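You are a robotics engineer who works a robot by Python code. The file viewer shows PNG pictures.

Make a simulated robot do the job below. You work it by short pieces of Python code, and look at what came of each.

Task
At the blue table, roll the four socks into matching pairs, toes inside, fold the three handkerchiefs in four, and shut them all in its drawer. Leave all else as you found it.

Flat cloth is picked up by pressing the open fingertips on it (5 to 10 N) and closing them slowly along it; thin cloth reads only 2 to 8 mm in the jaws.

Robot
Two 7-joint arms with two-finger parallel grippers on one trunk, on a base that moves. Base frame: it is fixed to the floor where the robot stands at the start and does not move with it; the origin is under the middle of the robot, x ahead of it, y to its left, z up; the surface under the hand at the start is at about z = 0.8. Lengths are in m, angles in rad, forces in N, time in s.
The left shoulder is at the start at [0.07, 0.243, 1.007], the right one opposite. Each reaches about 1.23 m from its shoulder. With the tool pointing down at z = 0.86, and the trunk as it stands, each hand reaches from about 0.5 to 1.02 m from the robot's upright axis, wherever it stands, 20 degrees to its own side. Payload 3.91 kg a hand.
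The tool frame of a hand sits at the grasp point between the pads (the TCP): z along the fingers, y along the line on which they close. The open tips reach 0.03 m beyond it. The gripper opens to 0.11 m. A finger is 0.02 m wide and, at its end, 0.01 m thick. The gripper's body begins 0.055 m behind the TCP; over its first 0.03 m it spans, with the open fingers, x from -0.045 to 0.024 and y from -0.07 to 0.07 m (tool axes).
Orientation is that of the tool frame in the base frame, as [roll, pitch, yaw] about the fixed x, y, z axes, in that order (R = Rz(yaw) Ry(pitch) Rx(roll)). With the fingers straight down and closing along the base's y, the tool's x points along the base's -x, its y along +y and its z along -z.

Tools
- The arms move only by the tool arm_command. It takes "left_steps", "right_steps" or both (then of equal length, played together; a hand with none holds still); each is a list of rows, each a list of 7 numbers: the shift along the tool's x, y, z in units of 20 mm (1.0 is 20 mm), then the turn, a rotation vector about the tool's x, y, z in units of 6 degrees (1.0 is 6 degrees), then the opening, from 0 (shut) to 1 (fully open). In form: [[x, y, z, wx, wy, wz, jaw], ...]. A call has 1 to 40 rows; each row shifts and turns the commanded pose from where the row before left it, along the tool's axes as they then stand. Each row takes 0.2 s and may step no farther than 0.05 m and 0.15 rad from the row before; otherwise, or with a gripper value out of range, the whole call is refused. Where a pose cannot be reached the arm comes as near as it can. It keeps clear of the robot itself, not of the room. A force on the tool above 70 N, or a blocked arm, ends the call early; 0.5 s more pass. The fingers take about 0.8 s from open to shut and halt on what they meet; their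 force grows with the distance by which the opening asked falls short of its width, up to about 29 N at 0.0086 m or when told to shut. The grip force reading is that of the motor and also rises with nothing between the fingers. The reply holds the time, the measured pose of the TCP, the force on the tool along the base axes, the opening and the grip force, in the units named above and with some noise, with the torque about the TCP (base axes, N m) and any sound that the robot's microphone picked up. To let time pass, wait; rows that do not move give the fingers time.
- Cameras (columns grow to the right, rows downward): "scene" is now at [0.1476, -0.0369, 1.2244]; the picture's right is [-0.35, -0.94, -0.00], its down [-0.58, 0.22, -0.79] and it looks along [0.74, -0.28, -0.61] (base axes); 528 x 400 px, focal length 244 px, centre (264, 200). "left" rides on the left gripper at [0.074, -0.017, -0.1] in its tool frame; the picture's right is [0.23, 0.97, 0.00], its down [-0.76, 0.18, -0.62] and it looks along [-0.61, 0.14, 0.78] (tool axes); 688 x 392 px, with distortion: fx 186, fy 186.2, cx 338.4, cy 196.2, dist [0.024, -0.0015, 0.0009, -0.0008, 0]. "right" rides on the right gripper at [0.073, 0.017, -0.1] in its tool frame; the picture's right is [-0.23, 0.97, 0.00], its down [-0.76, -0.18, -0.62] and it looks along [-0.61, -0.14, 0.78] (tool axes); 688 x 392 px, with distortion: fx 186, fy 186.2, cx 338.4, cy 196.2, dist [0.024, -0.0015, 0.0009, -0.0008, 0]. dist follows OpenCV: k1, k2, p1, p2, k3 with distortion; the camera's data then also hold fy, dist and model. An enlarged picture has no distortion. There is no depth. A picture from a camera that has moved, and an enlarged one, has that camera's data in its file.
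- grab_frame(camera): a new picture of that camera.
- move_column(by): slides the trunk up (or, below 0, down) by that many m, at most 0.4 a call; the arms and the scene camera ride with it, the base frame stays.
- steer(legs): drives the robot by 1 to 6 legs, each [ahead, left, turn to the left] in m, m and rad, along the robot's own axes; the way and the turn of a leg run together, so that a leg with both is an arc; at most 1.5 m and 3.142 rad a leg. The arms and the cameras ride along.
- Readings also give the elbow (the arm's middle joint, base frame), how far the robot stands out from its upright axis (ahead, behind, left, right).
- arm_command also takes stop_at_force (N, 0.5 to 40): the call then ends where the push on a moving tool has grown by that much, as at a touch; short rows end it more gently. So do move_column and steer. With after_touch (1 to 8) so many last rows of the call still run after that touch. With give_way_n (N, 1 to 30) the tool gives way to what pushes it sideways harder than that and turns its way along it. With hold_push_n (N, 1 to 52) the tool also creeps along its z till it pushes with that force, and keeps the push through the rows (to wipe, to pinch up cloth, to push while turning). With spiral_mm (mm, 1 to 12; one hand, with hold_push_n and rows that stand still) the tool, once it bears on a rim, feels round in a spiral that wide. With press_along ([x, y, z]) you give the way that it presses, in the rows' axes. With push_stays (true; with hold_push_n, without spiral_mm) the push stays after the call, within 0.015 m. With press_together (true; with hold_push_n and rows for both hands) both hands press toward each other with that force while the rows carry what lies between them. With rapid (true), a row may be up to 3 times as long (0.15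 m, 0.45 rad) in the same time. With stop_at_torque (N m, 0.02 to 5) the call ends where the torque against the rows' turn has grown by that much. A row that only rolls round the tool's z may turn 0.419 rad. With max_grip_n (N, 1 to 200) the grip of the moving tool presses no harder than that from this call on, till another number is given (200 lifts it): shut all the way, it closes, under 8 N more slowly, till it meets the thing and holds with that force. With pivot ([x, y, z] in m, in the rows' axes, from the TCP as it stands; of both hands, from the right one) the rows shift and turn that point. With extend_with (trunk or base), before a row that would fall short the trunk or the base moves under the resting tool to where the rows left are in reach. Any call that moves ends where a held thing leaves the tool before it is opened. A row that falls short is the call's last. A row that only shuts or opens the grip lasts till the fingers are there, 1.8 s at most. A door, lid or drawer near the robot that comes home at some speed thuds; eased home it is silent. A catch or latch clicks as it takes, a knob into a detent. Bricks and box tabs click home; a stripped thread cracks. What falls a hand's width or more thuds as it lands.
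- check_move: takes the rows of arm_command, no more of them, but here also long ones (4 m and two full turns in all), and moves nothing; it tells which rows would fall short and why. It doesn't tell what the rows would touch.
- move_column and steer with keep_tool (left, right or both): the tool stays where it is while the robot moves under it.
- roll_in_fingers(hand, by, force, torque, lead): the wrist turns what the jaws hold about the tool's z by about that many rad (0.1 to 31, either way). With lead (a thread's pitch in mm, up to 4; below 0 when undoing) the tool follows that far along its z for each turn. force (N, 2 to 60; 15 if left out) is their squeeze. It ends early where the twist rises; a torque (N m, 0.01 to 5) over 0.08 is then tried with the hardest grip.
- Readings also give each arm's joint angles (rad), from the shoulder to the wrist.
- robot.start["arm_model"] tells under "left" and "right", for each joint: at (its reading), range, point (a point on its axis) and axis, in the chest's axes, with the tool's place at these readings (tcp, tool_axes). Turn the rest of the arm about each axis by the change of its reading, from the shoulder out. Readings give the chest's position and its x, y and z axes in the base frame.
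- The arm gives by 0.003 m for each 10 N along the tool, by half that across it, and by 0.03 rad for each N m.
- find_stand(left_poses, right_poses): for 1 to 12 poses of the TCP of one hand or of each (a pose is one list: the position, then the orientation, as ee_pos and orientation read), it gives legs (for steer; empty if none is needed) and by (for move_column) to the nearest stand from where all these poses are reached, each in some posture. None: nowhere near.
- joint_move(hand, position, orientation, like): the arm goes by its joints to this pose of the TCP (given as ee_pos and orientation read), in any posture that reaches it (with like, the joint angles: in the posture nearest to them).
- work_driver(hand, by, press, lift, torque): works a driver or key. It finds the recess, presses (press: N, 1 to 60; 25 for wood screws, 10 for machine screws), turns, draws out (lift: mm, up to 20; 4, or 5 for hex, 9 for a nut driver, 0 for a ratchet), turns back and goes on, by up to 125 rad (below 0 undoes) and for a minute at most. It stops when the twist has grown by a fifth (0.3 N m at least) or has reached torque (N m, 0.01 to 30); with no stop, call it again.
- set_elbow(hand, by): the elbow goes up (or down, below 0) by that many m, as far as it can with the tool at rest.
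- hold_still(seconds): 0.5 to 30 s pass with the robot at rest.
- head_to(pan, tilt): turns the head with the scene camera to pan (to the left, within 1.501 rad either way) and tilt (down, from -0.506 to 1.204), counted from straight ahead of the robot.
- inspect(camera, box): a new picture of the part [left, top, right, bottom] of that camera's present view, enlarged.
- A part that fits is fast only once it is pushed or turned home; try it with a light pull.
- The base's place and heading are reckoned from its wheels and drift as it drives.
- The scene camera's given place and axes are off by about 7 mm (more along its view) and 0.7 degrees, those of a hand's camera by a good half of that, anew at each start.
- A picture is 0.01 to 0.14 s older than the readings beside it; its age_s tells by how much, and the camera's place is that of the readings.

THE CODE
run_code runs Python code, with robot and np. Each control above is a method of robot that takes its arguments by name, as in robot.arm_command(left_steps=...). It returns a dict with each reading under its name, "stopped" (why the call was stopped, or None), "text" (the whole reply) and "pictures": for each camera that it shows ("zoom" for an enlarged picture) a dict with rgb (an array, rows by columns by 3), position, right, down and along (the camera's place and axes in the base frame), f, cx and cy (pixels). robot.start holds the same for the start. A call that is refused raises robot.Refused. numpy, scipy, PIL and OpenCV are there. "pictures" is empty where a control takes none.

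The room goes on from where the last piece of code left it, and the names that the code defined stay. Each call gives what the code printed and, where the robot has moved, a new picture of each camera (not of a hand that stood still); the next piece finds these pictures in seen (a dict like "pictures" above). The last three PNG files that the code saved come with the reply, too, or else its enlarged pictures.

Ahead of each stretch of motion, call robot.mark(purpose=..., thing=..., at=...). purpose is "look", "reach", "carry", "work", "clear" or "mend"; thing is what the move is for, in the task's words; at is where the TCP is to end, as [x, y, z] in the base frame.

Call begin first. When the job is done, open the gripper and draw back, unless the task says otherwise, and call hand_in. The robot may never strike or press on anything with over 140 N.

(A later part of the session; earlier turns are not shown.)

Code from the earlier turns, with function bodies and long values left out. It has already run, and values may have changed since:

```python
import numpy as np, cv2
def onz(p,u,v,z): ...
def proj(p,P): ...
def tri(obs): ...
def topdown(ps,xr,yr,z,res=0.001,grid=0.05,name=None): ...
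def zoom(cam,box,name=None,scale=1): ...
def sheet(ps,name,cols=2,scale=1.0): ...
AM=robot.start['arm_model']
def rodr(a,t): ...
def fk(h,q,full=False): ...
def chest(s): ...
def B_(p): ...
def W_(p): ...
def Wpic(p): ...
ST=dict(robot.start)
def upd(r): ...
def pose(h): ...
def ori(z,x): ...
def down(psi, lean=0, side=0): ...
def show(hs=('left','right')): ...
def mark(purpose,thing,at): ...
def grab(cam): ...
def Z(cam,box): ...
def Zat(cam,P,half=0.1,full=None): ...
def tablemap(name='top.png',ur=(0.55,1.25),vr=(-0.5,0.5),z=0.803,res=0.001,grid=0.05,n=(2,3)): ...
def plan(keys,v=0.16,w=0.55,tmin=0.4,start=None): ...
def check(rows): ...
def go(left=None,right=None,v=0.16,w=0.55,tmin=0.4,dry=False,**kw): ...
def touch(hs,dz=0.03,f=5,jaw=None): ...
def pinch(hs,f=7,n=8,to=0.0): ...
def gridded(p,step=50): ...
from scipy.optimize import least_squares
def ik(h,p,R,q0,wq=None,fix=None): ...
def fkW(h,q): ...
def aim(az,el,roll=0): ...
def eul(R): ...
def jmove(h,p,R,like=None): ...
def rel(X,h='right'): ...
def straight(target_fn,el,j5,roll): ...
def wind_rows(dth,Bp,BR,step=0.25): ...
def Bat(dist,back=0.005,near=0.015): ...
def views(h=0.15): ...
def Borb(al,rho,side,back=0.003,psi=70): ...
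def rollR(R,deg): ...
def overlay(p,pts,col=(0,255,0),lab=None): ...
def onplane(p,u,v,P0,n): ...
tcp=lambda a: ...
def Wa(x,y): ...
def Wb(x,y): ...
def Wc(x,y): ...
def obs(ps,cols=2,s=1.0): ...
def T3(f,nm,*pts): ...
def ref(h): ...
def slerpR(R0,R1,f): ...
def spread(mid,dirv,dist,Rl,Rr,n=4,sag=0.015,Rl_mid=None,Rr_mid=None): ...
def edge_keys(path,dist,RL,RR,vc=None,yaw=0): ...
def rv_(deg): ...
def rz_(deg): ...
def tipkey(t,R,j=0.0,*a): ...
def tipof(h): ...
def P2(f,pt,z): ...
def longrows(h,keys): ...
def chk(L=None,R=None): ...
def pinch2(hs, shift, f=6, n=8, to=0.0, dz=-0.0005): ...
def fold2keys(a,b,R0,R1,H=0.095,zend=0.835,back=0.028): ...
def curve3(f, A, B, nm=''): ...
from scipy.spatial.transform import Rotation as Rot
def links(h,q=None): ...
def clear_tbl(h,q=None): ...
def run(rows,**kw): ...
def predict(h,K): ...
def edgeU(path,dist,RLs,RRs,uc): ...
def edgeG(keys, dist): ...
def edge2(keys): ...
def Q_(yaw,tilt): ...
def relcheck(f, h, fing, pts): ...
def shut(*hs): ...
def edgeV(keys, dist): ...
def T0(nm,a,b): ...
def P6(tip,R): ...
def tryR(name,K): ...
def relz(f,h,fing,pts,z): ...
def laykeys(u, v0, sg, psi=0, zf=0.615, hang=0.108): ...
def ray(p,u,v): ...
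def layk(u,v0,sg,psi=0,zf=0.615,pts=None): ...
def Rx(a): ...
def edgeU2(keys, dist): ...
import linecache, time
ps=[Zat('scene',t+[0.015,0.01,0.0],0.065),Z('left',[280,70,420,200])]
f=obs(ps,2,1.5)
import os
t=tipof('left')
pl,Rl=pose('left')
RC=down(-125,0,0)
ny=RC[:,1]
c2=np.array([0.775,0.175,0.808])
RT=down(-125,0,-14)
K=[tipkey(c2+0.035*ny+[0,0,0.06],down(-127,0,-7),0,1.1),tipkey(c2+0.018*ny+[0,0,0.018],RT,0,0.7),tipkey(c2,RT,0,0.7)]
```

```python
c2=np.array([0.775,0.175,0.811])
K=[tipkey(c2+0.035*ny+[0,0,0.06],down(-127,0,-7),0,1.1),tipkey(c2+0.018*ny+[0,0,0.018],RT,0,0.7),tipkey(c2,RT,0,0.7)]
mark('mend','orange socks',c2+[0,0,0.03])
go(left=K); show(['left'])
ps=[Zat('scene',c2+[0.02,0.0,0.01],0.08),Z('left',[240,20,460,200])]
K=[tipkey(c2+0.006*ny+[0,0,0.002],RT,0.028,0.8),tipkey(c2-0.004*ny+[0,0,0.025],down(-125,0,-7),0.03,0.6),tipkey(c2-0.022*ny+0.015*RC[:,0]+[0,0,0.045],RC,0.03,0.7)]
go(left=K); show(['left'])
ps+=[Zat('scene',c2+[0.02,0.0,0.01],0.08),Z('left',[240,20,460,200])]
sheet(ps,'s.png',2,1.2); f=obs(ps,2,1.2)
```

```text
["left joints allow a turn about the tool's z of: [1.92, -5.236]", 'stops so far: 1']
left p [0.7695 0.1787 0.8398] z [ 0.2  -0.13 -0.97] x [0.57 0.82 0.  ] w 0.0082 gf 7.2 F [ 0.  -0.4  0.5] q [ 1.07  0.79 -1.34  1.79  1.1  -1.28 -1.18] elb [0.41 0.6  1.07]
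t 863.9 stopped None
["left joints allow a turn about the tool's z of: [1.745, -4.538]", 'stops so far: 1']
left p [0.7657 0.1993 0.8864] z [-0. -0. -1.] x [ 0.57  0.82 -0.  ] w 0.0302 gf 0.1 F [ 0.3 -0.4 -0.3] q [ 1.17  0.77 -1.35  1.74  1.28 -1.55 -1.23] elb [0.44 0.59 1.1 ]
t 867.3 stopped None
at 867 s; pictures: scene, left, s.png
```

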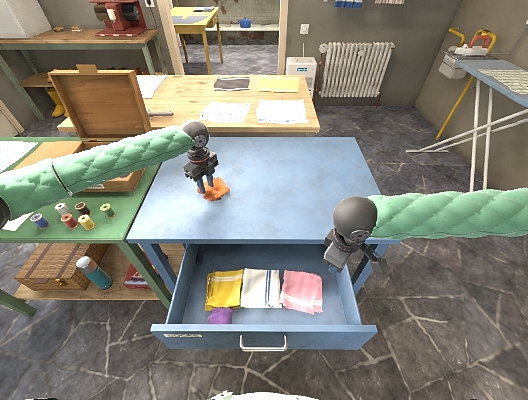

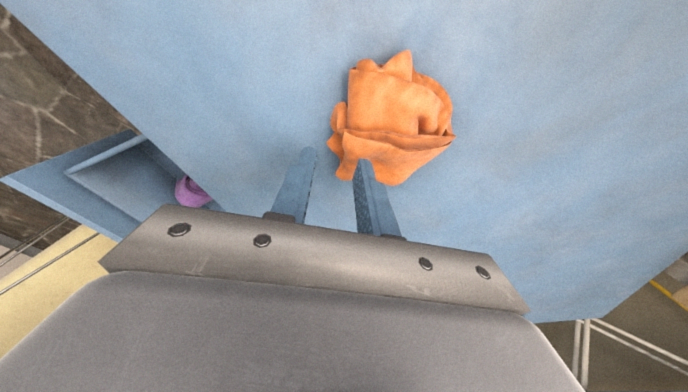

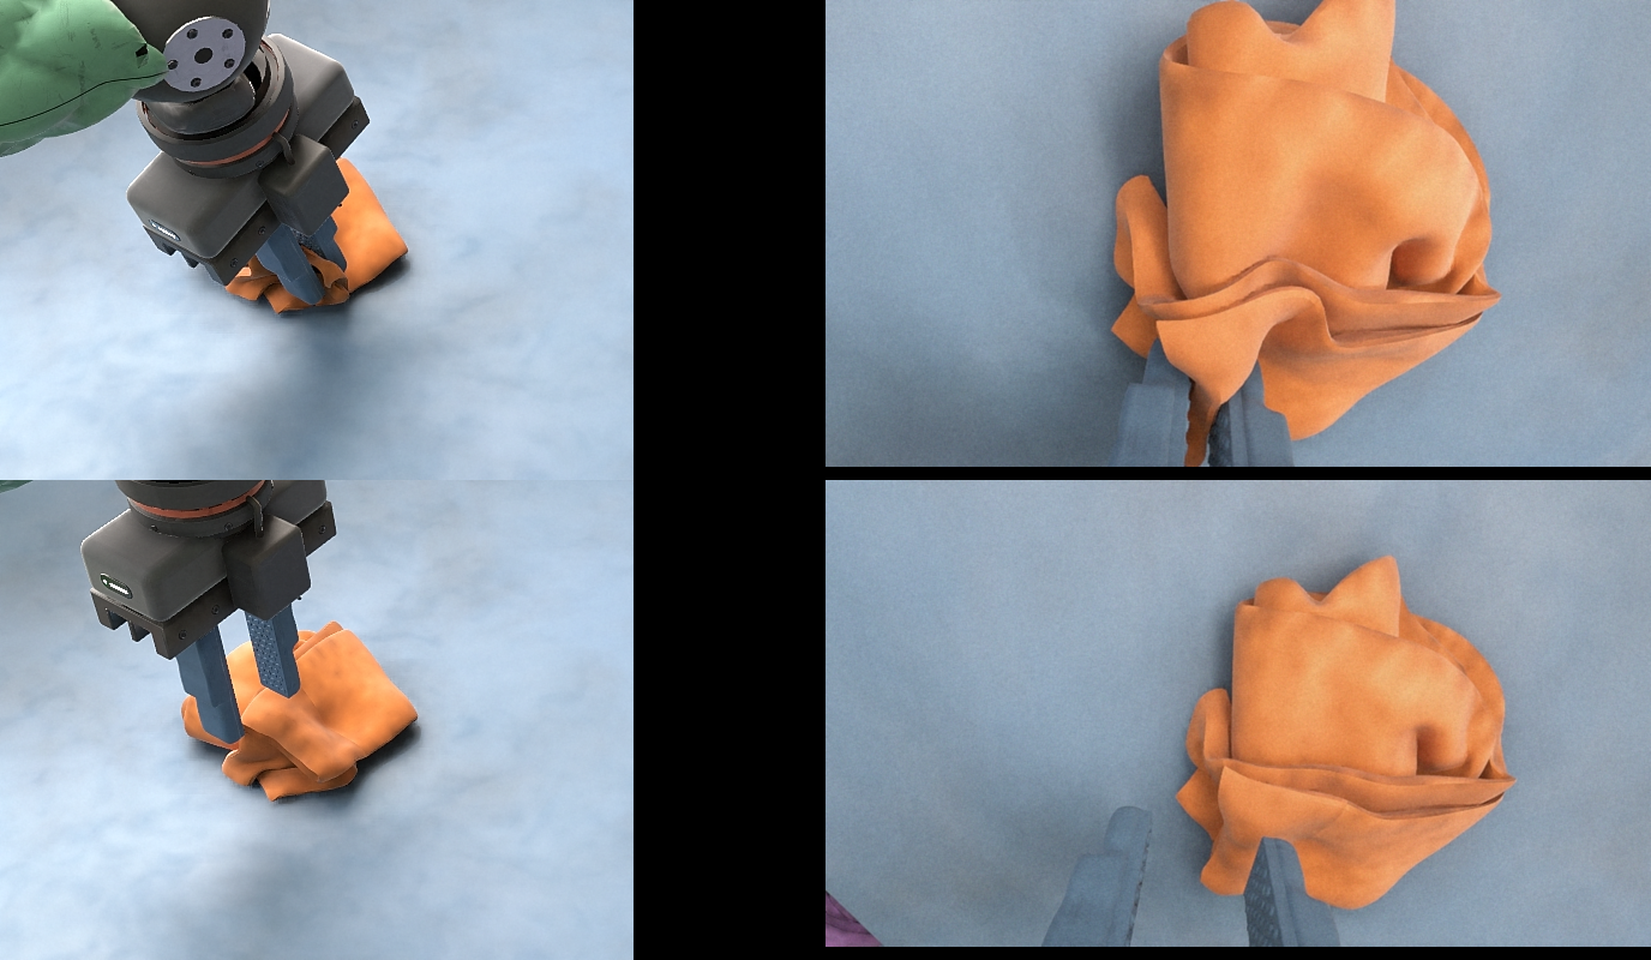

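```python
ps=[Zat('scene',[0.785,0.185,0.815],0.045),Z('left',[305,85,425,200])]
sheet(ps,'s.png',2,1.25); f=obs(ps,2,1.25)
```

```text
at 867 s; pictures: s.png
```

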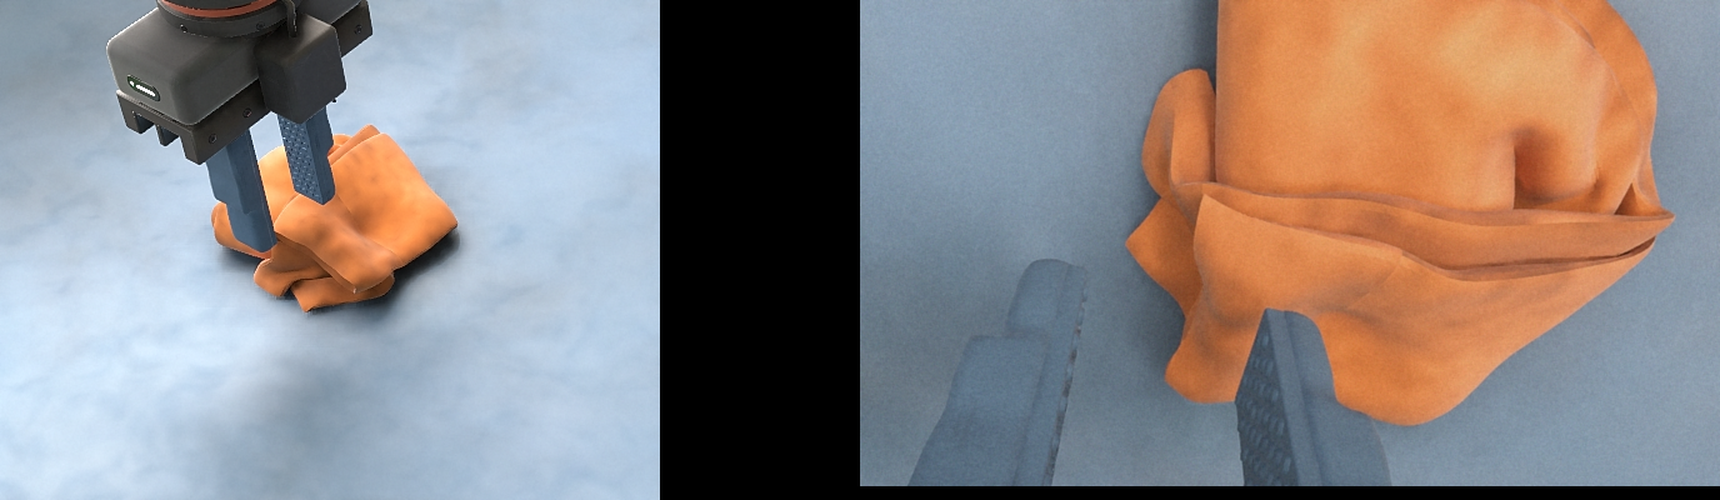

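```python
t=tipof('left'); pl,Rl=pose('left'); print(t)
for nm,pts in dict(ear=[(213,232),(1143,150)],eartop=[(215,205),(1190,70)],flap=[(253,277),(1127,245)],topcorner=[(275,222),(1200,197)],nearc=[(355,291),(1167,380)],nearc2=[(305,311),(1167,380)],loopnear=[(395,272),(1410,424)],loopfar=[(457,225),(1674,217)]).items():
    X=T3(f,nm,*pts); print('   rel tip',np.round(Rl.T@(X-t),4))
```

```text
[0.76560931 0.19924532 0.85640041]
ear [0.7714 0.2339 0.8414] [2.5 2.5]
   rel tip [ 0.0318 -0.015   0.0149]
eartop [0.786  0.2393 0.8432] [2. 2.]
   rel tip [ 0.0445 -0.0061  0.013 ]
flap [0.7574 0.2139 0.8252] [3.7 3.7]
   rel tip [ 0.0075 -0.0151  0.0312]
topcorner [0.7805 0.2129 0.8342] [5. 5.]
   rel tip [0.0199 0.0045 0.0221]
nearc [0.7526 0.1692 0.816 ] [1.6 1.6]
   rel tip [-0.0319  0.0066  0.0406]
nearc2 [0.7472 0.1825 0.8187] [10.9 10.9]
   rel tip [-0.024  -0.0055  0.0378]
loopnear [0.7953 0.1441 0.8072] [17.2 17.2]
   rel tip [-0.0281  0.0559  0.0493]
loopfar [0.8951 0.1326 0.7389] [11.8 11.8]
   rel tip [0.02   0.1446 0.1171]
at 867 s; pictures: none, as the robot has not moved
```

```python
t=tipof('left'); pl,Rl=pose('left')
c3=t+0.002*Rl[:,0]-0.003*Rl[:,1]; c3[2]=0.816
mark('mend','cuffs of the orange socks',c3+[0,0,0.03])
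go(left=[tipkey(c3+[0,0,0.022],RC,0.048,0.6),tipkey(c3,RC,0.048,0.6)])
ps=[Zat('scene',[0.785,0.185,0.815],0.045),Z('left',[285,60,445,200])]
sheet(ps,'s.png',2,1.25); f=obs(ps,2,1.25); show(['left'])
```

```text
["left joints allow a turn about the tool's z of: [1.745, -4.538]", 'stops so far: 1']
left p [0.7639 0.2027 0.8458] z [ 0. -0. -1.] x [0.57 0.82 0.  ] w 0.0482 gf 0.1 F [ 0.3 -0.2  0.5] q [ 1.14  0.77 -1.38  1.72  1.24 -1.49 -1.23] elb [0.43 0.59 1.09]
t 868.8 stopped None
at 869 s; pictures: scene, left, s.png
```

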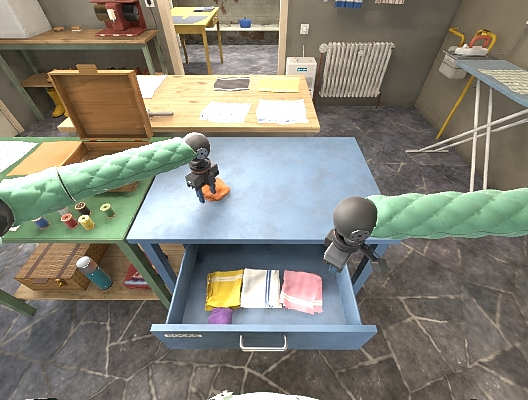

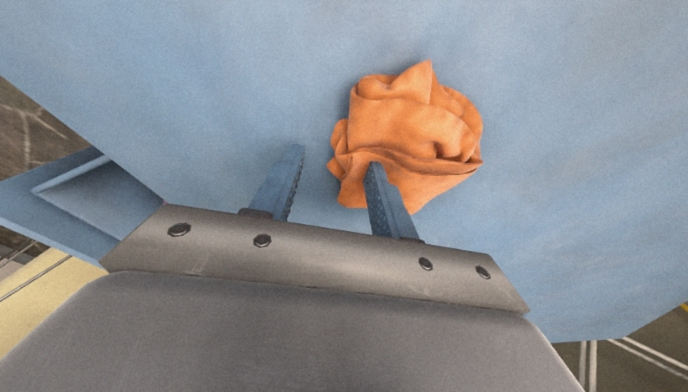

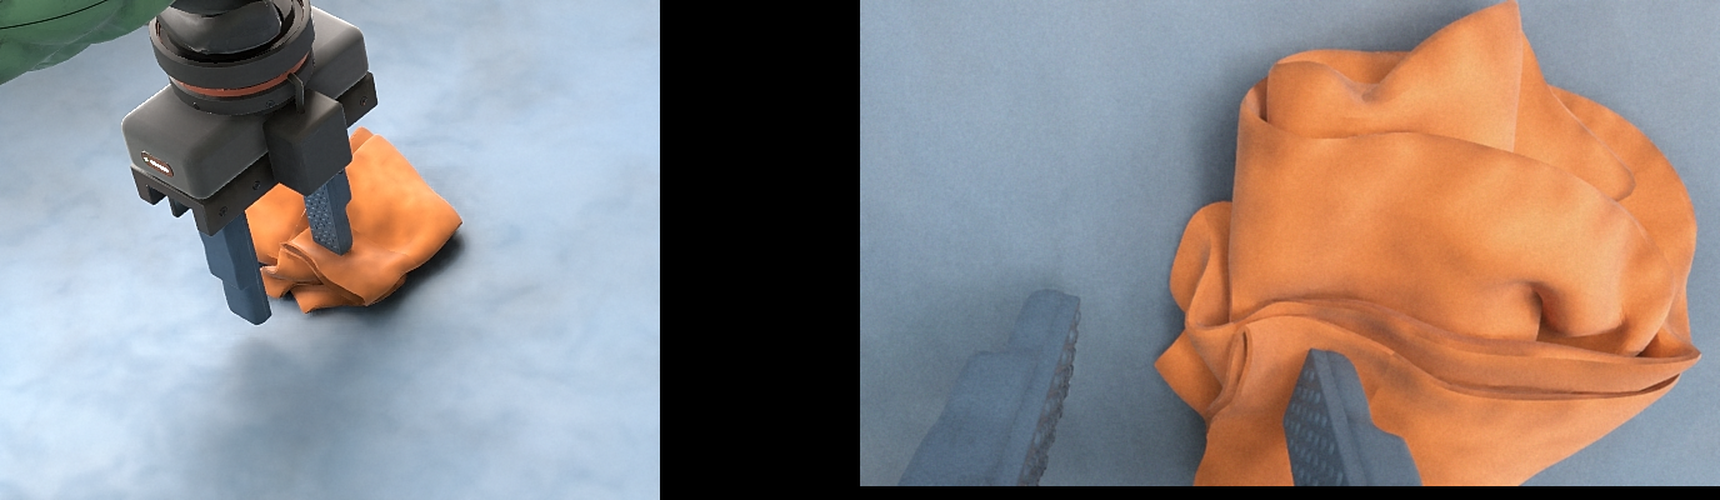

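```python
c4=c3+0.008*RC[:,1]
go(left=[tipkey(c4,RC,0.0,1.6),tipkey(c4,RC,0.0,0.5)]); show(['left'])
ps=[Zat('scene',[0.785,0.185,0.815],0.045),Z('left',[285,60,445,200])]
go(left=[tipkey(c4+[0,0,0.012],RC,0.0,0.4),tipkey(c4+0.015*RC[:,1]+[0,0,0.09],RC,0.0,1.3)]); show(['left'])
ps+=[Zat('scene',[0.785,0.185,0.87],0.1),Z('left',[220,0,480,200])]
sheet(ps,'s.png',2,1.15); f=obs(ps,2,1.15)
```

```text
["left joints allow a turn about the tool's z of: [1.745, -4.538]", 'stops so far: 1']
left p [0.7716 0.1977 0.8456] z [-0. -0. -1.] x [ 0.58  0.82 -0.  ] w 0.004 gf 28.8 F [ 0.1 -0.2  0.7] q [ 1.14  0.75 -1.38  1.7   1.24 -1.5  -1.25] elb [0.44 0.58 1.09]
t 872.1 stopped None
["left joints allow a turn about the tool's z of: [1.745, -4.363]", 'stops so far: 1']
left p [0.7821 0.189  0.9362] z [ 0. -0. -1.] x [0.58 0.82 0.  ] w 0.004 gf 29.3 F [ 0.  -0.7 -0.3] q [ 1.22  0.74 -1.32  1.73  1.31 -1.61 -1.23] elb [0.45 0.58 1.12]
t 874.2 stopped None
at 874 s; pictures: scene, left, s.png
```

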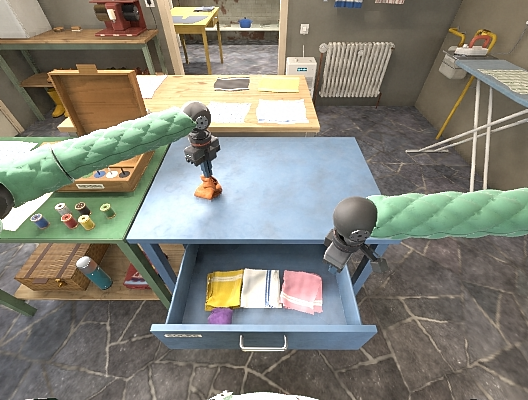

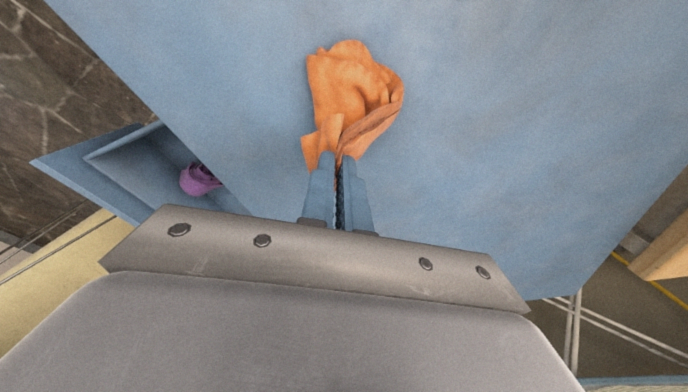

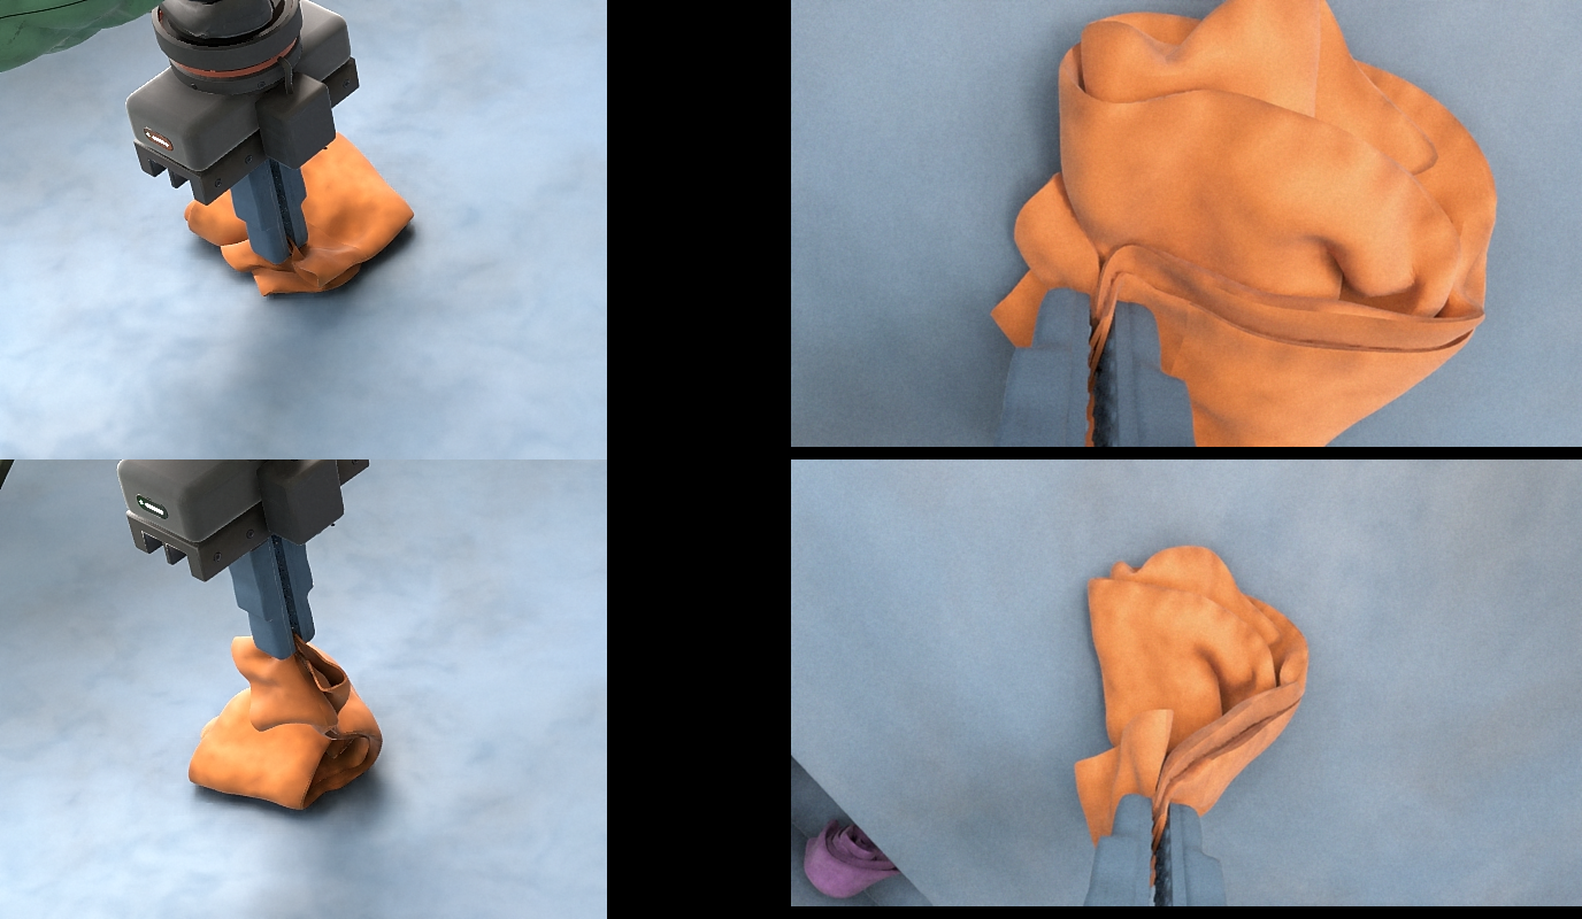

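```python
K=[tipkey((0.79,0.15,1.0),down(-120,0,0),0,1.2),tipkey((0.795,0.10,1.13),down(-112,0,0),0,1.4)]
mark('mend','orange socks',(0.795,0.10,1.16))
go(left=K); show(['left'])
t=tipof('left')
ps=[Zat('scene',t+[0,0,-0.12],0.19),Z('left',[200,0,480,200])]
sheet(ps,'s.png',2,1.25); f=obs(ps,2,1.25)
```

```text
["left joints allow a turn about the tool's z of: [2.094, -3.84]", 'stops so far: 1']
left p [0.7955 0.0995 1.16  ] z [-0.  0. -1.] x [0.38 0.93 0.  ] w 0.0038 gf 29.1 F [ 0.2  0.1 -0.6] q [ 1.56  0.6  -1.36  1.68  1.57 -1.77 -0.88] elb [0.52 0.51 1.26]
t 878.0 stopped None
at 879 s; pictures: scene, left, s.png
```

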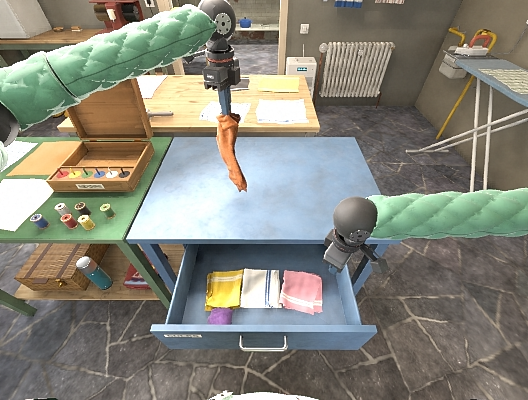

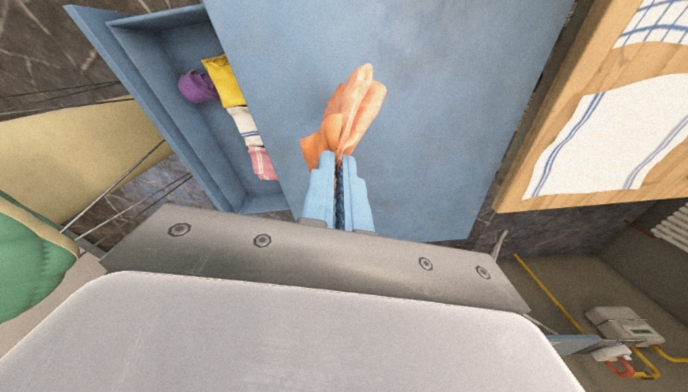

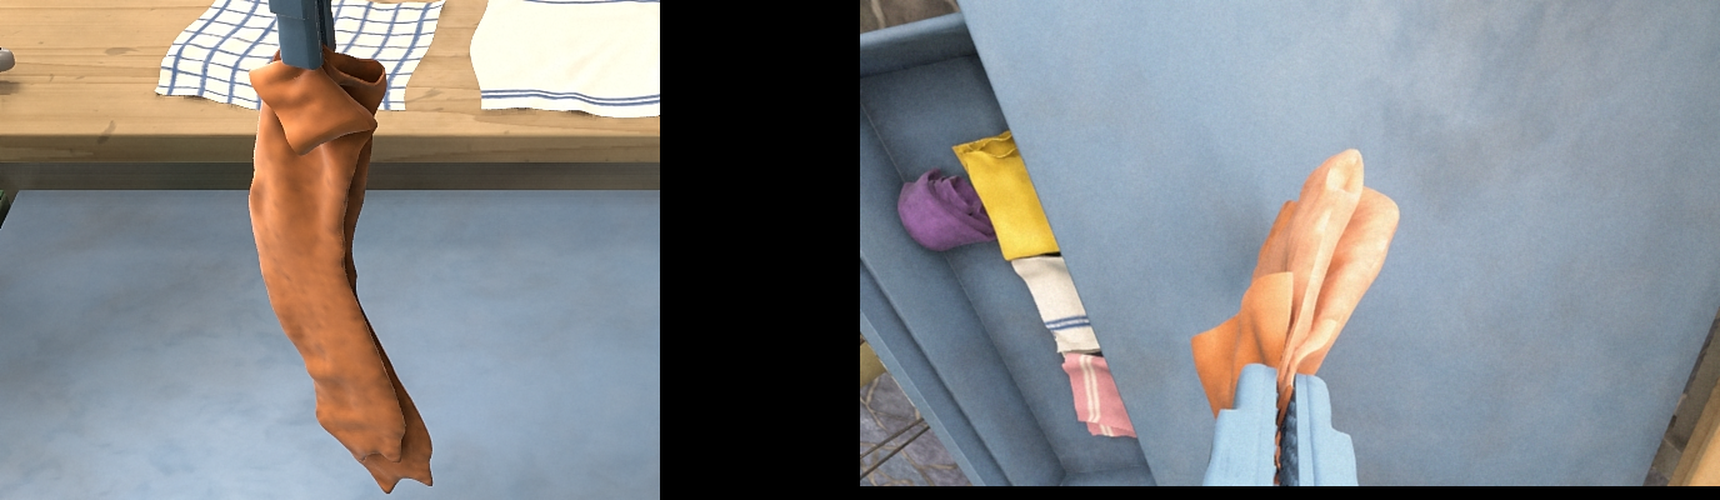

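```python
print(np.round(AM['right']['range'],2))
t=tipof('left'); nn=down(-112)[:,1]
for nm,pt in dict(farToeA=(386,492),farToeB=(432,485),nearToeA=(358,456),nearToeB=(400,461),nearL=(316,415),nearR=(404,425),heel=(250,205),heel2=(270,320),inst=(350,280),cuffR=(386,72),cuffL=(262,100)).items():
    X=onplane(*f(pt)[0],t,nn); print(nm,np.round(X,3),np.round(down(-112).T@(X-t),3))
def straight2(target_fn,el,j5,roll,j7):
    def g(x):
        q=np.r_[x[:4],j5,0,x[4]]; P,O,_=fkW('right',q); d=O[:,2]
        az=np.degrees(np.arctan2(d[1],d[0])); Rt=aim(az,el,roll)
        return np.r_[P-target_fn(Rt),0.3*Rot.from_matrix(O@Rt.T).as_rotvec()]
    s=least_squares(g,[1.5,0.8,-1.8,2.0,j7]); q=np.r_[s.x[:4],j5,0,s.x[4]]
    return q,fkW('right',q),s.cost
for Bt in ([0.80,0.07,1.28],[0.80,0.07,1.24],[0.80,0.08,1.20],[0.80,0.10,1.16]):
    Bt=np.array(Bt)
    for el in (-12,-16):
        q,(P,O,pts),c_=straight2(lambda R:Bt-0.2*R[:,0],el,2.5,0,2.1)
        print(Bt,el,np.round(q,2),'P',np.round(P,3),'az',round(np.degrees(np.arctan2(O[1,2],O[0,2])),1),'elb',np.round(pts[3],2),round(c_,7))
```

```text
[[-1.15  2.97]
 [-0.4   2.57]
 [-2.57  2.57]
 [ 0.03  2.51]
 [-2.86  2.86]
 [-2.01  2.01]
 [-3.    3.  ]]
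farToeA [0.787 0.08  0.821] [-0.021 -0.     0.309]
farToeB [0.774 0.047 0.84 ] [-0.056 -0.     0.29 ]
nearToeA [0.794 0.097 0.848] [-0.003 -0.     0.282]
nearToeB [0.783 0.068 0.854] [-0.034 -0.     0.276]
nearL [0.805 0.123 0.875] [ 0.025 -0.     0.255]
nearR [0.781 0.063 0.887] [-0.039 -0.     0.243]
heel [0.814 0.146 1.028] [ 0.05  -0.     0.102]
heel2 [0.814 0.145 0.946] [ 0.049 -0.     0.184]
inst [0.791 0.089 0.991] [-0.011 -0.     0.139]
cuffR [0.778 0.058 1.128] [-0.045 -0.     0.002]
cuffL [0.807 0.129 1.097] [0.031 0.    0.033]
[0.8  0.07 1.28] -12 [ 1.53  0.71 -1.77  1.88  2.5   0.    2.11] P [0.784 0.032 1.084] az 67.4 elb [ 0.49 -0.58  1.23] 0.0
[0.8  0.07 1.28] -16 [ 1.66  0.72 -1.89  1.9   2.5   0.    2.18] P [0.779 0.019 1.088] az 67.3 elb [ 0.49 -0.58  1.28] 0.0
[0.8  0.07 1.24] -12 [ 1.44  0.71 -1.73  1.86  2.5   0.    2.04] P [0.784 0.032 1.044] az 67.1 elb [ 0.49 -0.57  1.19] 0.0
[0.8  0.07 1.24] -16 [ 1.57  0.72 -1.86  1.88  2.5   0.    2.11] P [0.779 0.019 1.048] az 67.4 elb [ 0.49 -0.58  1.24] 0.0
[0.8  0.08 1.2 ] -12 [ 1.36  0.69 -1.69  1.83  2.5   0.    1.97] P [0.784 0.042 1.004] az 67.1 elb [ 0.49 -0.56  1.16] 0.0
[0.8  0.08 1.2 ] -16 [ 1.48  0.69 -1.82  1.85  2.5   0.    2.04] P [0.779 0.029 1.008] az 67.6 elb [ 0.49 -0.57  1.2 ] 0.0
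[0.8  0.1  1.16] -12 [ 1.27  0.64 -1.66  1.78  2.5   0.    1.91] P [0.784 0.062 0.964] az 67.3 elb [ 0.49 -0.54  1.12] 0.0
[0.8  0.1  1.16] -16 [ 1.39  0.66 -1.78  1.8   2.5   0.    1.98] P [0.779 0.049 0.968] az 68.1 elb [ 0.5  -0.55  1.17] 0.0
at 879 s; pictures: none, as the robot has not moved
```

```python
Rg=aim(63,-22,0); d=Rg[:,2]; C0=np.array([0.785,0.05,0.985]); pp=C0-0.14*d
qpre,e=ik('right',pp,Rg,[1.6,0.8,-1.9,2.0,2.5,0.1,2.1],wq=[.001,.001,.001,.001,.01,.001,.001]); print(np.round(qpre,2),e,pp)
q0=np.array(ST['right_joint angles'])
for s in np.linspace(0,1,7):
    P,O,pts=fkW('right',q0+(qpre-q0)*s); print(round(s,2),np.round(P,3),np.round(O[:,2],2),'cam',np.round(P+O@[0.09,0.017,-0.1],2),np.round(pts[3],2))
K=[tipkey((0.80,0.07,1.245),down(-112,0,0),0,1.6)]
predict('left',K); print(go(left=K,dry=True)['text'])
```

```text
[ 1.8   0.83 -2.15  2.05  2.5   0.09  2.18] 1.1942294811641804e-06 [ 0.72606943 -0.06565776  1.03744492]
0.0 [ 0.447 -0.201  0.9  ] [ 0.07 -0.06 -1.  ] cam [ 0.37 -0.25  1.  ] [ 0.37 -0.68  1.17]
0.17 [ 0.449 -0.157  0.898] [-0.11  0.17 -0.98] cam [ 0.37 -0.21  1.  ] [ 0.39 -0.67  1.19]
0.33 [ 0.464 -0.114  0.912] [-0.21  0.4  -0.89] cam [ 0.4  -0.15  1.02] [ 0.4  -0.66  1.21]
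0.5 [ 0.501 -0.077  0.938] [-0.2   0.62 -0.76] cam [ 0.45 -0.11  1.06] [ 0.42 -0.65  1.24]
0.67 [ 0.56  -0.052  0.97 ] [-0.08  0.78 -0.62] cam [ 0.52 -0.08  1.1 ] [ 0.43 -0.65  1.26]
0.83 [ 0.638 -0.046  1.004] [ 0.14  0.86 -0.48] cam [ 0.62 -0.09  1.13] [ 0.44 -0.64  1.29]
1.0 [ 0.726 -0.066  1.037] [ 0.42  0.83 -0.37] cam [ 0.71 -0.13  1.16] [ 0.44 -0.63  1.32]
left [ 1.67  0.52 -1.31  1.59  1.66 -1.88 -0.86] [0.54 0.48 1.32] (0.519, 0.518)
8 rows; every row is in reach
every row is in reach
at 880 s; pictures: scene
```

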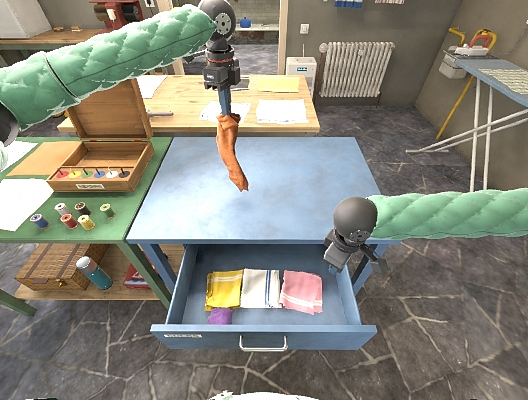

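```python
mark('carry','orange socks',(0.80,0.085,1.23))
go(left=[tipkey((0.80,0.085,1.20),down(-112,0,0),0,1.2)],right=[(None,None,0.07,1.2)])
Rg=aim(63,-22,0); d=Rg[:,2]; C0=np.array([0.785,0.06,0.955]); pp=C0-0.14*d
qpre,e=ik('right',pp,Rg,[1.7,0.8,-2.0,2.0,2.5,0.1,2.1],wq=[.001,.001,.001,.001,.01,.001,.001]); print(np.round(qpre,2),e,pp)
mark('reach','toes of the orange socks',C0)
jmove('right',pp,Rg,qpre); show()
ps=[Zat('scene',[0.79,0.07,1.05],0.19),Zat('right',[0.79,0.08,1.02],0.16)]
sheet(ps,'s.png',2,1.25); f=obs(ps,2,1.25)
```

```text
["left joints allow a turn about the tool's z of: [2.094, -3.84]", "right joints allow a turn about the tool's z of: [2.443, -3.84]", 'stops so far: 1']
[ 1.73  0.81 -2.12  2.03  2.5   0.12  2.15] 4.996364320293611e-07 [ 0.72606943 -0.05565776  1.00744492]
['stops so far: 1']
left p [0.7995 0.0857 1.23  ] z [ 0. -0. -1.] x [0.37 0.93 0.  ] w 0.0038 gf 29.2 F [-0.  -0.5 -0.5] q [ 1.68  0.57 -1.4   1.63  1.67 -1.79 -0.87] elb [0.52 0.5  1.31]
right p [ 0.7261 -0.0561  1.0075] z [ 0.42  0.83 -0.37] x [0.17 0.33 0.93] w 0.0698 gf 0.0 F [-0.8 -0.3 -0.3] q [ 1.73  0.82 -2.12  2.03  2.51  0.12  2.14] elb [ 0.44 -0.62  1.3 ]
t 885.4 stopped None
at 886 s; pictures: scene, right, left, s.png
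```

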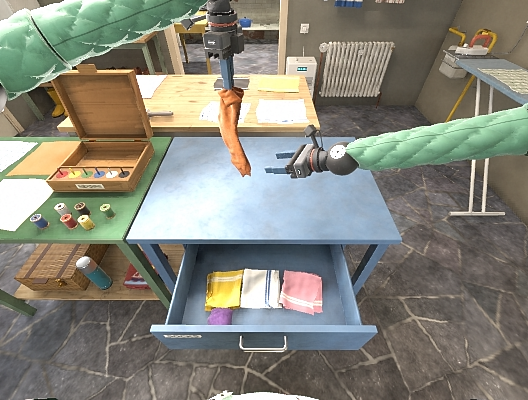

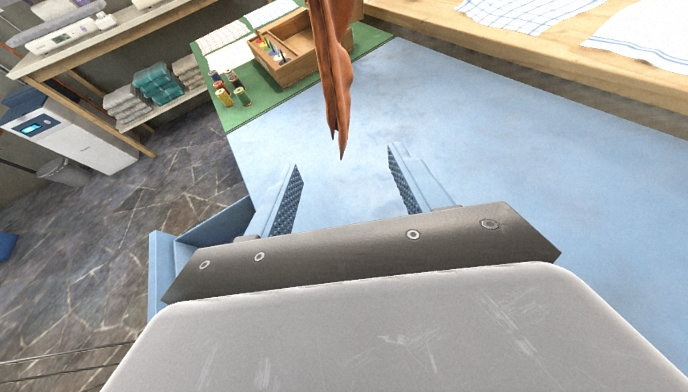

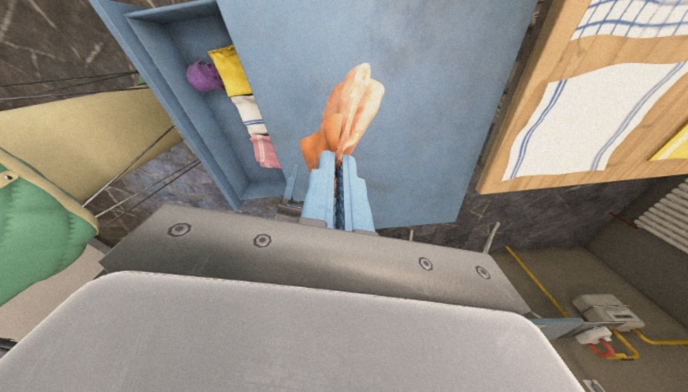

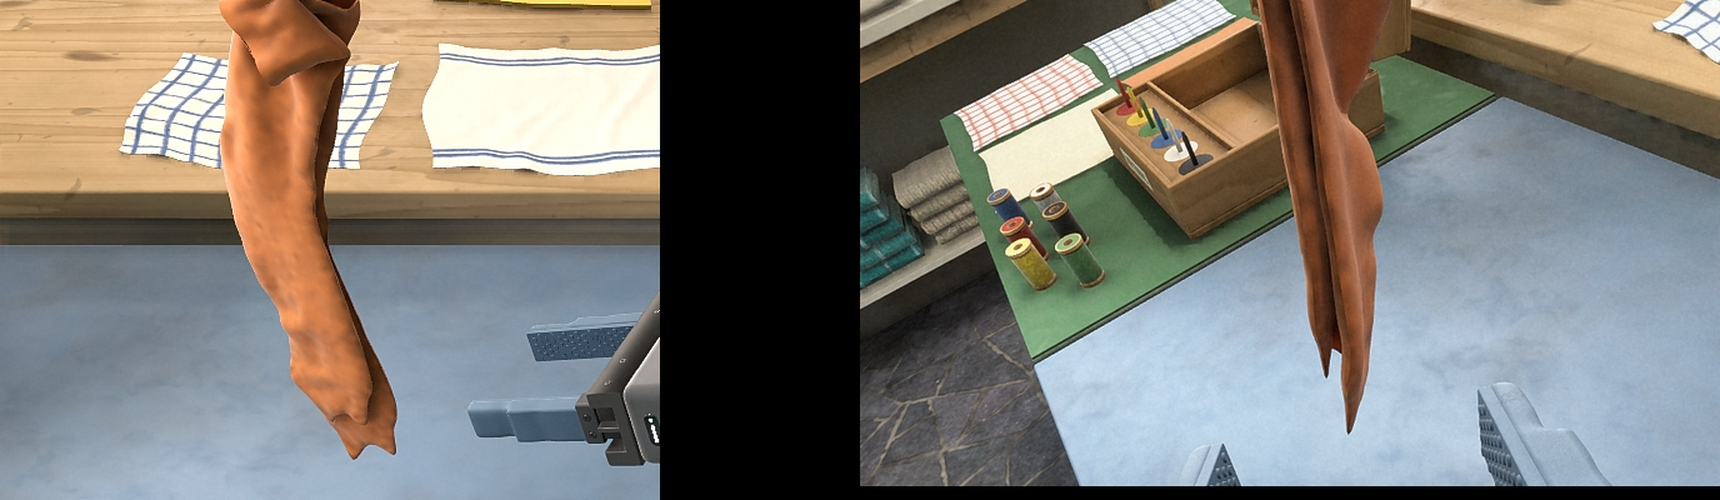

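```python
pr,Rr=pose('right'); t=tipof('left')
TT={}
for nm,pts in dict(farB=[(394,455),(1349,433)],nearB=[(362,423),(1327,377)],farSide=[(397,405),(1347,350)],nearSide=[(372,390),(1312,320)],inst=[(327,240),(1295,120)],bump=[(240,250),(1383,210)]).items():
    X=T3(f,nm,*pts); TT[nm]=X; print('   rel R',np.round(Rr.T@(X-pr),4),' dist from left tips',round(np.linalg.norm(X-t),3))
nn=Rr[:,1]
for nm,pt in dict(farA=(353,459),nearA=(333,421),nearL=(290,370),nearL2=(280,320),heel2=(240,250),heel=(222,150),cuffR=(360,10),cuffL=(230,40),inst2=(328,200)).items():
    X=onplane(*f(pt)[0],TT['nearB'],nn); print(nm,np.round(X,3),np.round(Rr.T@(X-pr),3))
print('left tips rel',np.round(Rr.T@(t-pr),3))
```

```text
farB [0.766  0.0397 0.9161] [2.2 2.2]
   rel R [-0.0464 -0.0079  0.1299]  dist from left tips 0.29
nearB [0.7705 0.0585 0.9381] [1.3 1.3]
   rel R [-0.019  -0.0125  0.1393]  dist from left tips 0.265
farSide [0.7735 0.0385 0.9573] [7.6 7.6]
   rel R [-0.0073 -0.0008  0.1168]  dist from left tips 0.249
nearSide [0.7681 0.0519 0.971 ] [5.4 5.4]
   rel R [ 0.0089 -0.0118  0.1205]  dist from left tips 0.234
inst [0.7971 0.0721 1.0412] [9.2 9.2]
   rel R [0.0857 0.0045 0.1234]  dist from left tips 0.159
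bump [0.8636 0.1326 0.9753] [25. 25.]
   rel R [0.056  0.0364 0.226 ]  dist from left tips 0.238
farA [0.774 0.066 0.903] [-0.048 -0.013  0.16 ]
nearA [0.78  0.077 0.931] [-0.018 -0.013  0.162]
nearL [0.793 0.103 0.961] [ 0.021 -0.013  0.177]
nearL2 [0.795 0.106 0.998] [ 0.056 -0.013  0.166]
heel2 [0.805 0.126 1.04 ] [ 0.104 -0.013  0.172]
heel [0.807 0.128 1.103] [ 0.163 -0.013  0.151]
cuffR [0.764 0.043 1.198] [ 0.216 -0.013  0.027]
cuffL [0.8   0.114 1.168] [ 0.218 -0.013  0.112]
inst2 [0.776 0.068 1.09 ] [ 0.126 -0.013  0.093]
left tips rel [0.238 0.    0.077]
at 886 s; pictures: none, as the robot has not moved
```

```python
pr,Rr=pose('right')
Ctoe=pr+Rr@np.array([-0.014,-0.009,0.150]); print(Ctoe)
q,(P,O,pts),c_=straight2(lambda R:Ctoe-0.012*R[:,2],-14,2.6,0,1.9)
print(np.round(q,3),np.round(P,4),np.degrees(np.arctan2(O[1,2],O[0,2])),c_,np.round(pts[3],2))
q0=np.array(ST['right_joint angles'])
P0,O0,_=fkW('right',q0); print('fk err',P0-pr)
for s in np.linspace(0,1,6):
    Pp,Oo,_=fkW('right',q0+(q-q0)*s); print(np.round(Oo.T@(Ctoe-Pp),4))
print('left tips rel',np.round(O.T@(tipof('left')-P),3))
qS,PS,OS=q,P,O
```

```text
[0.77908149 0.06741169 0.93878465]
[ 1.28   0.649 -1.696  1.788  2.6    0.     1.804] [0.7747 0.0566 0.9417] 67.90545982235417 2.4067798183875306e-13 [ 0.49 -0.55  1.12]
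fk err [ 2.5942294e-04 -1.5733552e-03  9.1687988e-05]
[-0.0128 -0.0098  0.1513]
[-0.0138 -0.0052  0.1205]
[-0.0137 -0.0018  0.0906]
[-0.0118  0.0003  0.0621]
[-0.0075  0.0009  0.0357]
[-0.     0.     0.012]
left tips rel [ 0.259  0.012 -0.027]
at 886 s; pictures: none, as the robot has not moved
```

```python
mark('reach','toes of the orange socks',PS)
jmove('right',PS,OS,qS); show(['right'])
pr,Rr=pose('right')
pts=[pr+Rr@np.array([x,0,z]) for x in(-0.01,0.01) for z in(-0.03,0,0.03)]
ps=[overlay(Zat('scene',pr+[0,0.01,0.02],0.07),pts),overlay(Zat('right',pr+0.02*Rr[:,2],0.07),pts)]
sheet(ps,'s.png',2,1.25); f=obs(ps,2,1.25)
```

```text
['stops so far: 1']
right p [0.7754 0.0567 0.941 ] z [ 0.36  0.9  -0.24] x [0.09 0.22 0.97] w 0.0698 gf 0.0 F [-0.4 -0.4 -0.5] q [ 1.28  0.65 -1.7   1.79  2.35 -0.    2.06] elb [ 0.48 -0.55  1.12]
t 888.0 stopped None
at 888 s; pictures: scene, right, s.png
```

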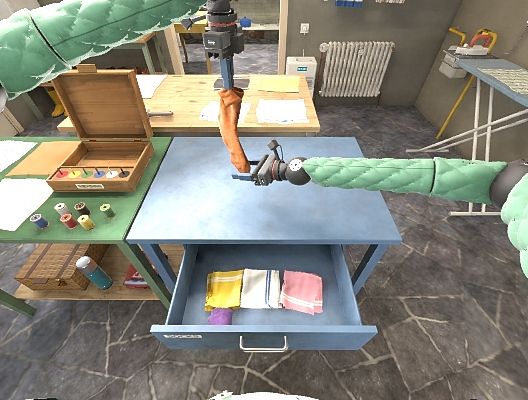

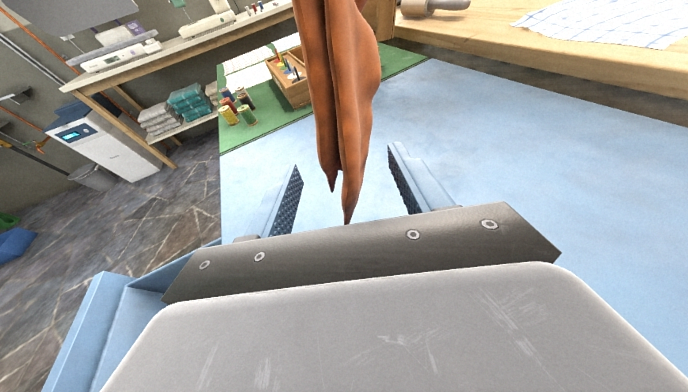

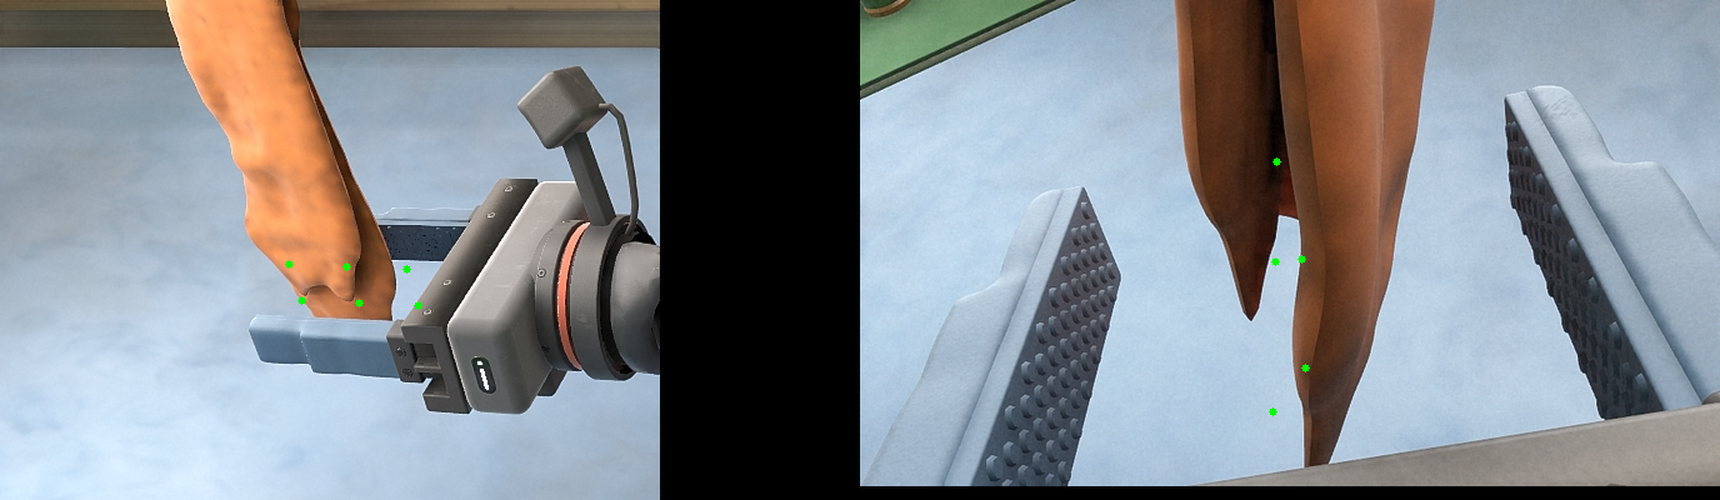

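```python
mark('work','roll the orange socks',PS)
pr,Rr=pose('right')
run({'right':[[0,0,0,0,0,0,x] for x in (0.5,0.36,0.22,0.1,0,0,0)]}); show()
pA,RA=pose('right'); dA=RA[:,2]; upA=RA[:,0]; nearA=np.cross(upA,dA); print(nearA,RA.T@(tipof('left')-pA))
ps=[Zat('scene',pA+[0,0.03,0.12],0.18)]
print(robot.check_move(right_steps=[[0,0,0,0,0,-np.degrees(0.25)/6,0]]*40)['text'])
run(wind_rows(-np.pi,Bat(0.221,-0.014,0.006),down(-112))); show()
ps+=[Zat('scene',pA+[0,0.03,0.10],0.16),Zat('scene',pA+[0,0.01,0.02],0.07),Zat('right',pA+0.02*dA,0.07)]
sheet(ps,'s.png',2,1.15); f=obs(ps,2,1.15)
```

```text
["right joints allow a turn about the tool's z of: [1.396, -5.585]", 'stops so far: 1']
left p [0.7997 0.0868 1.2298] z [ 0. -0. -1.] x [ 0.37  0.93 -0.  ] w 0.0038 gf 29.7 F [ 0.2 -0.2 -0.5] q [ 1.68  0.57 -1.4   1.64  1.67 -1.79 -0.87] elb [0.52 0.5  1.31]
right p [0.7747 0.0562 0.9424] z [ 0.36  0.9  -0.24] x [0.09 0.22 0.97] w 0.0035 gf 28.3 F [-0.7 -0.4 -0.9] q [ 1.28  0.65 -1.7   1.79  2.35 -0.    2.05] elb [ 0.48 -0.55  1.12]
t 891.2 stopped None
[-0.92772607  0.37325306  0.00254662] [ 0.25892069  0.01112685 -0.02538234]
right hand would fall short: row 24, 25, 36, 37 (row 24: joint 7 at its end (1 is at the shoulder); short by 0.0 m and 0.262 rad; another posture of the arm reaches the last pose; with extend_with the robot looks for a place from which the rows are in reach)
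["left joints allow a turn about the tool's z of: [2.094, -3.84]", "right joints allow a turn about the tool's z of: [4.538, -2.443]", 'stops so far: 1']
left p [0.7852 0.0938 1.1908] z [ 0. -0. -1.] x [ 0.37  0.93 -0.  ] w 0.0038 gf 29.2 F [ 0.3 -0.5 -0.8] q [ 1.63  0.61 -1.4   1.7   1.64 -1.76 -0.85] elb [0.52 0.52 1.29]
right p [0.7751 0.0569 0.9421] z [ 0.36  0.9  -0.24] x [-0.09 -0.22 -0.97] w 0.0035 gf 28.8 F [-0.  -0.5 -0.2] q [ 1.07  0.65 -1.42  1.79  1.55 -0.19 -0.42] elb [ 0.45 -0.55  1.04]
t 895.1 stopped None
at 895 s; pictures: scene, right, left, s.png
```

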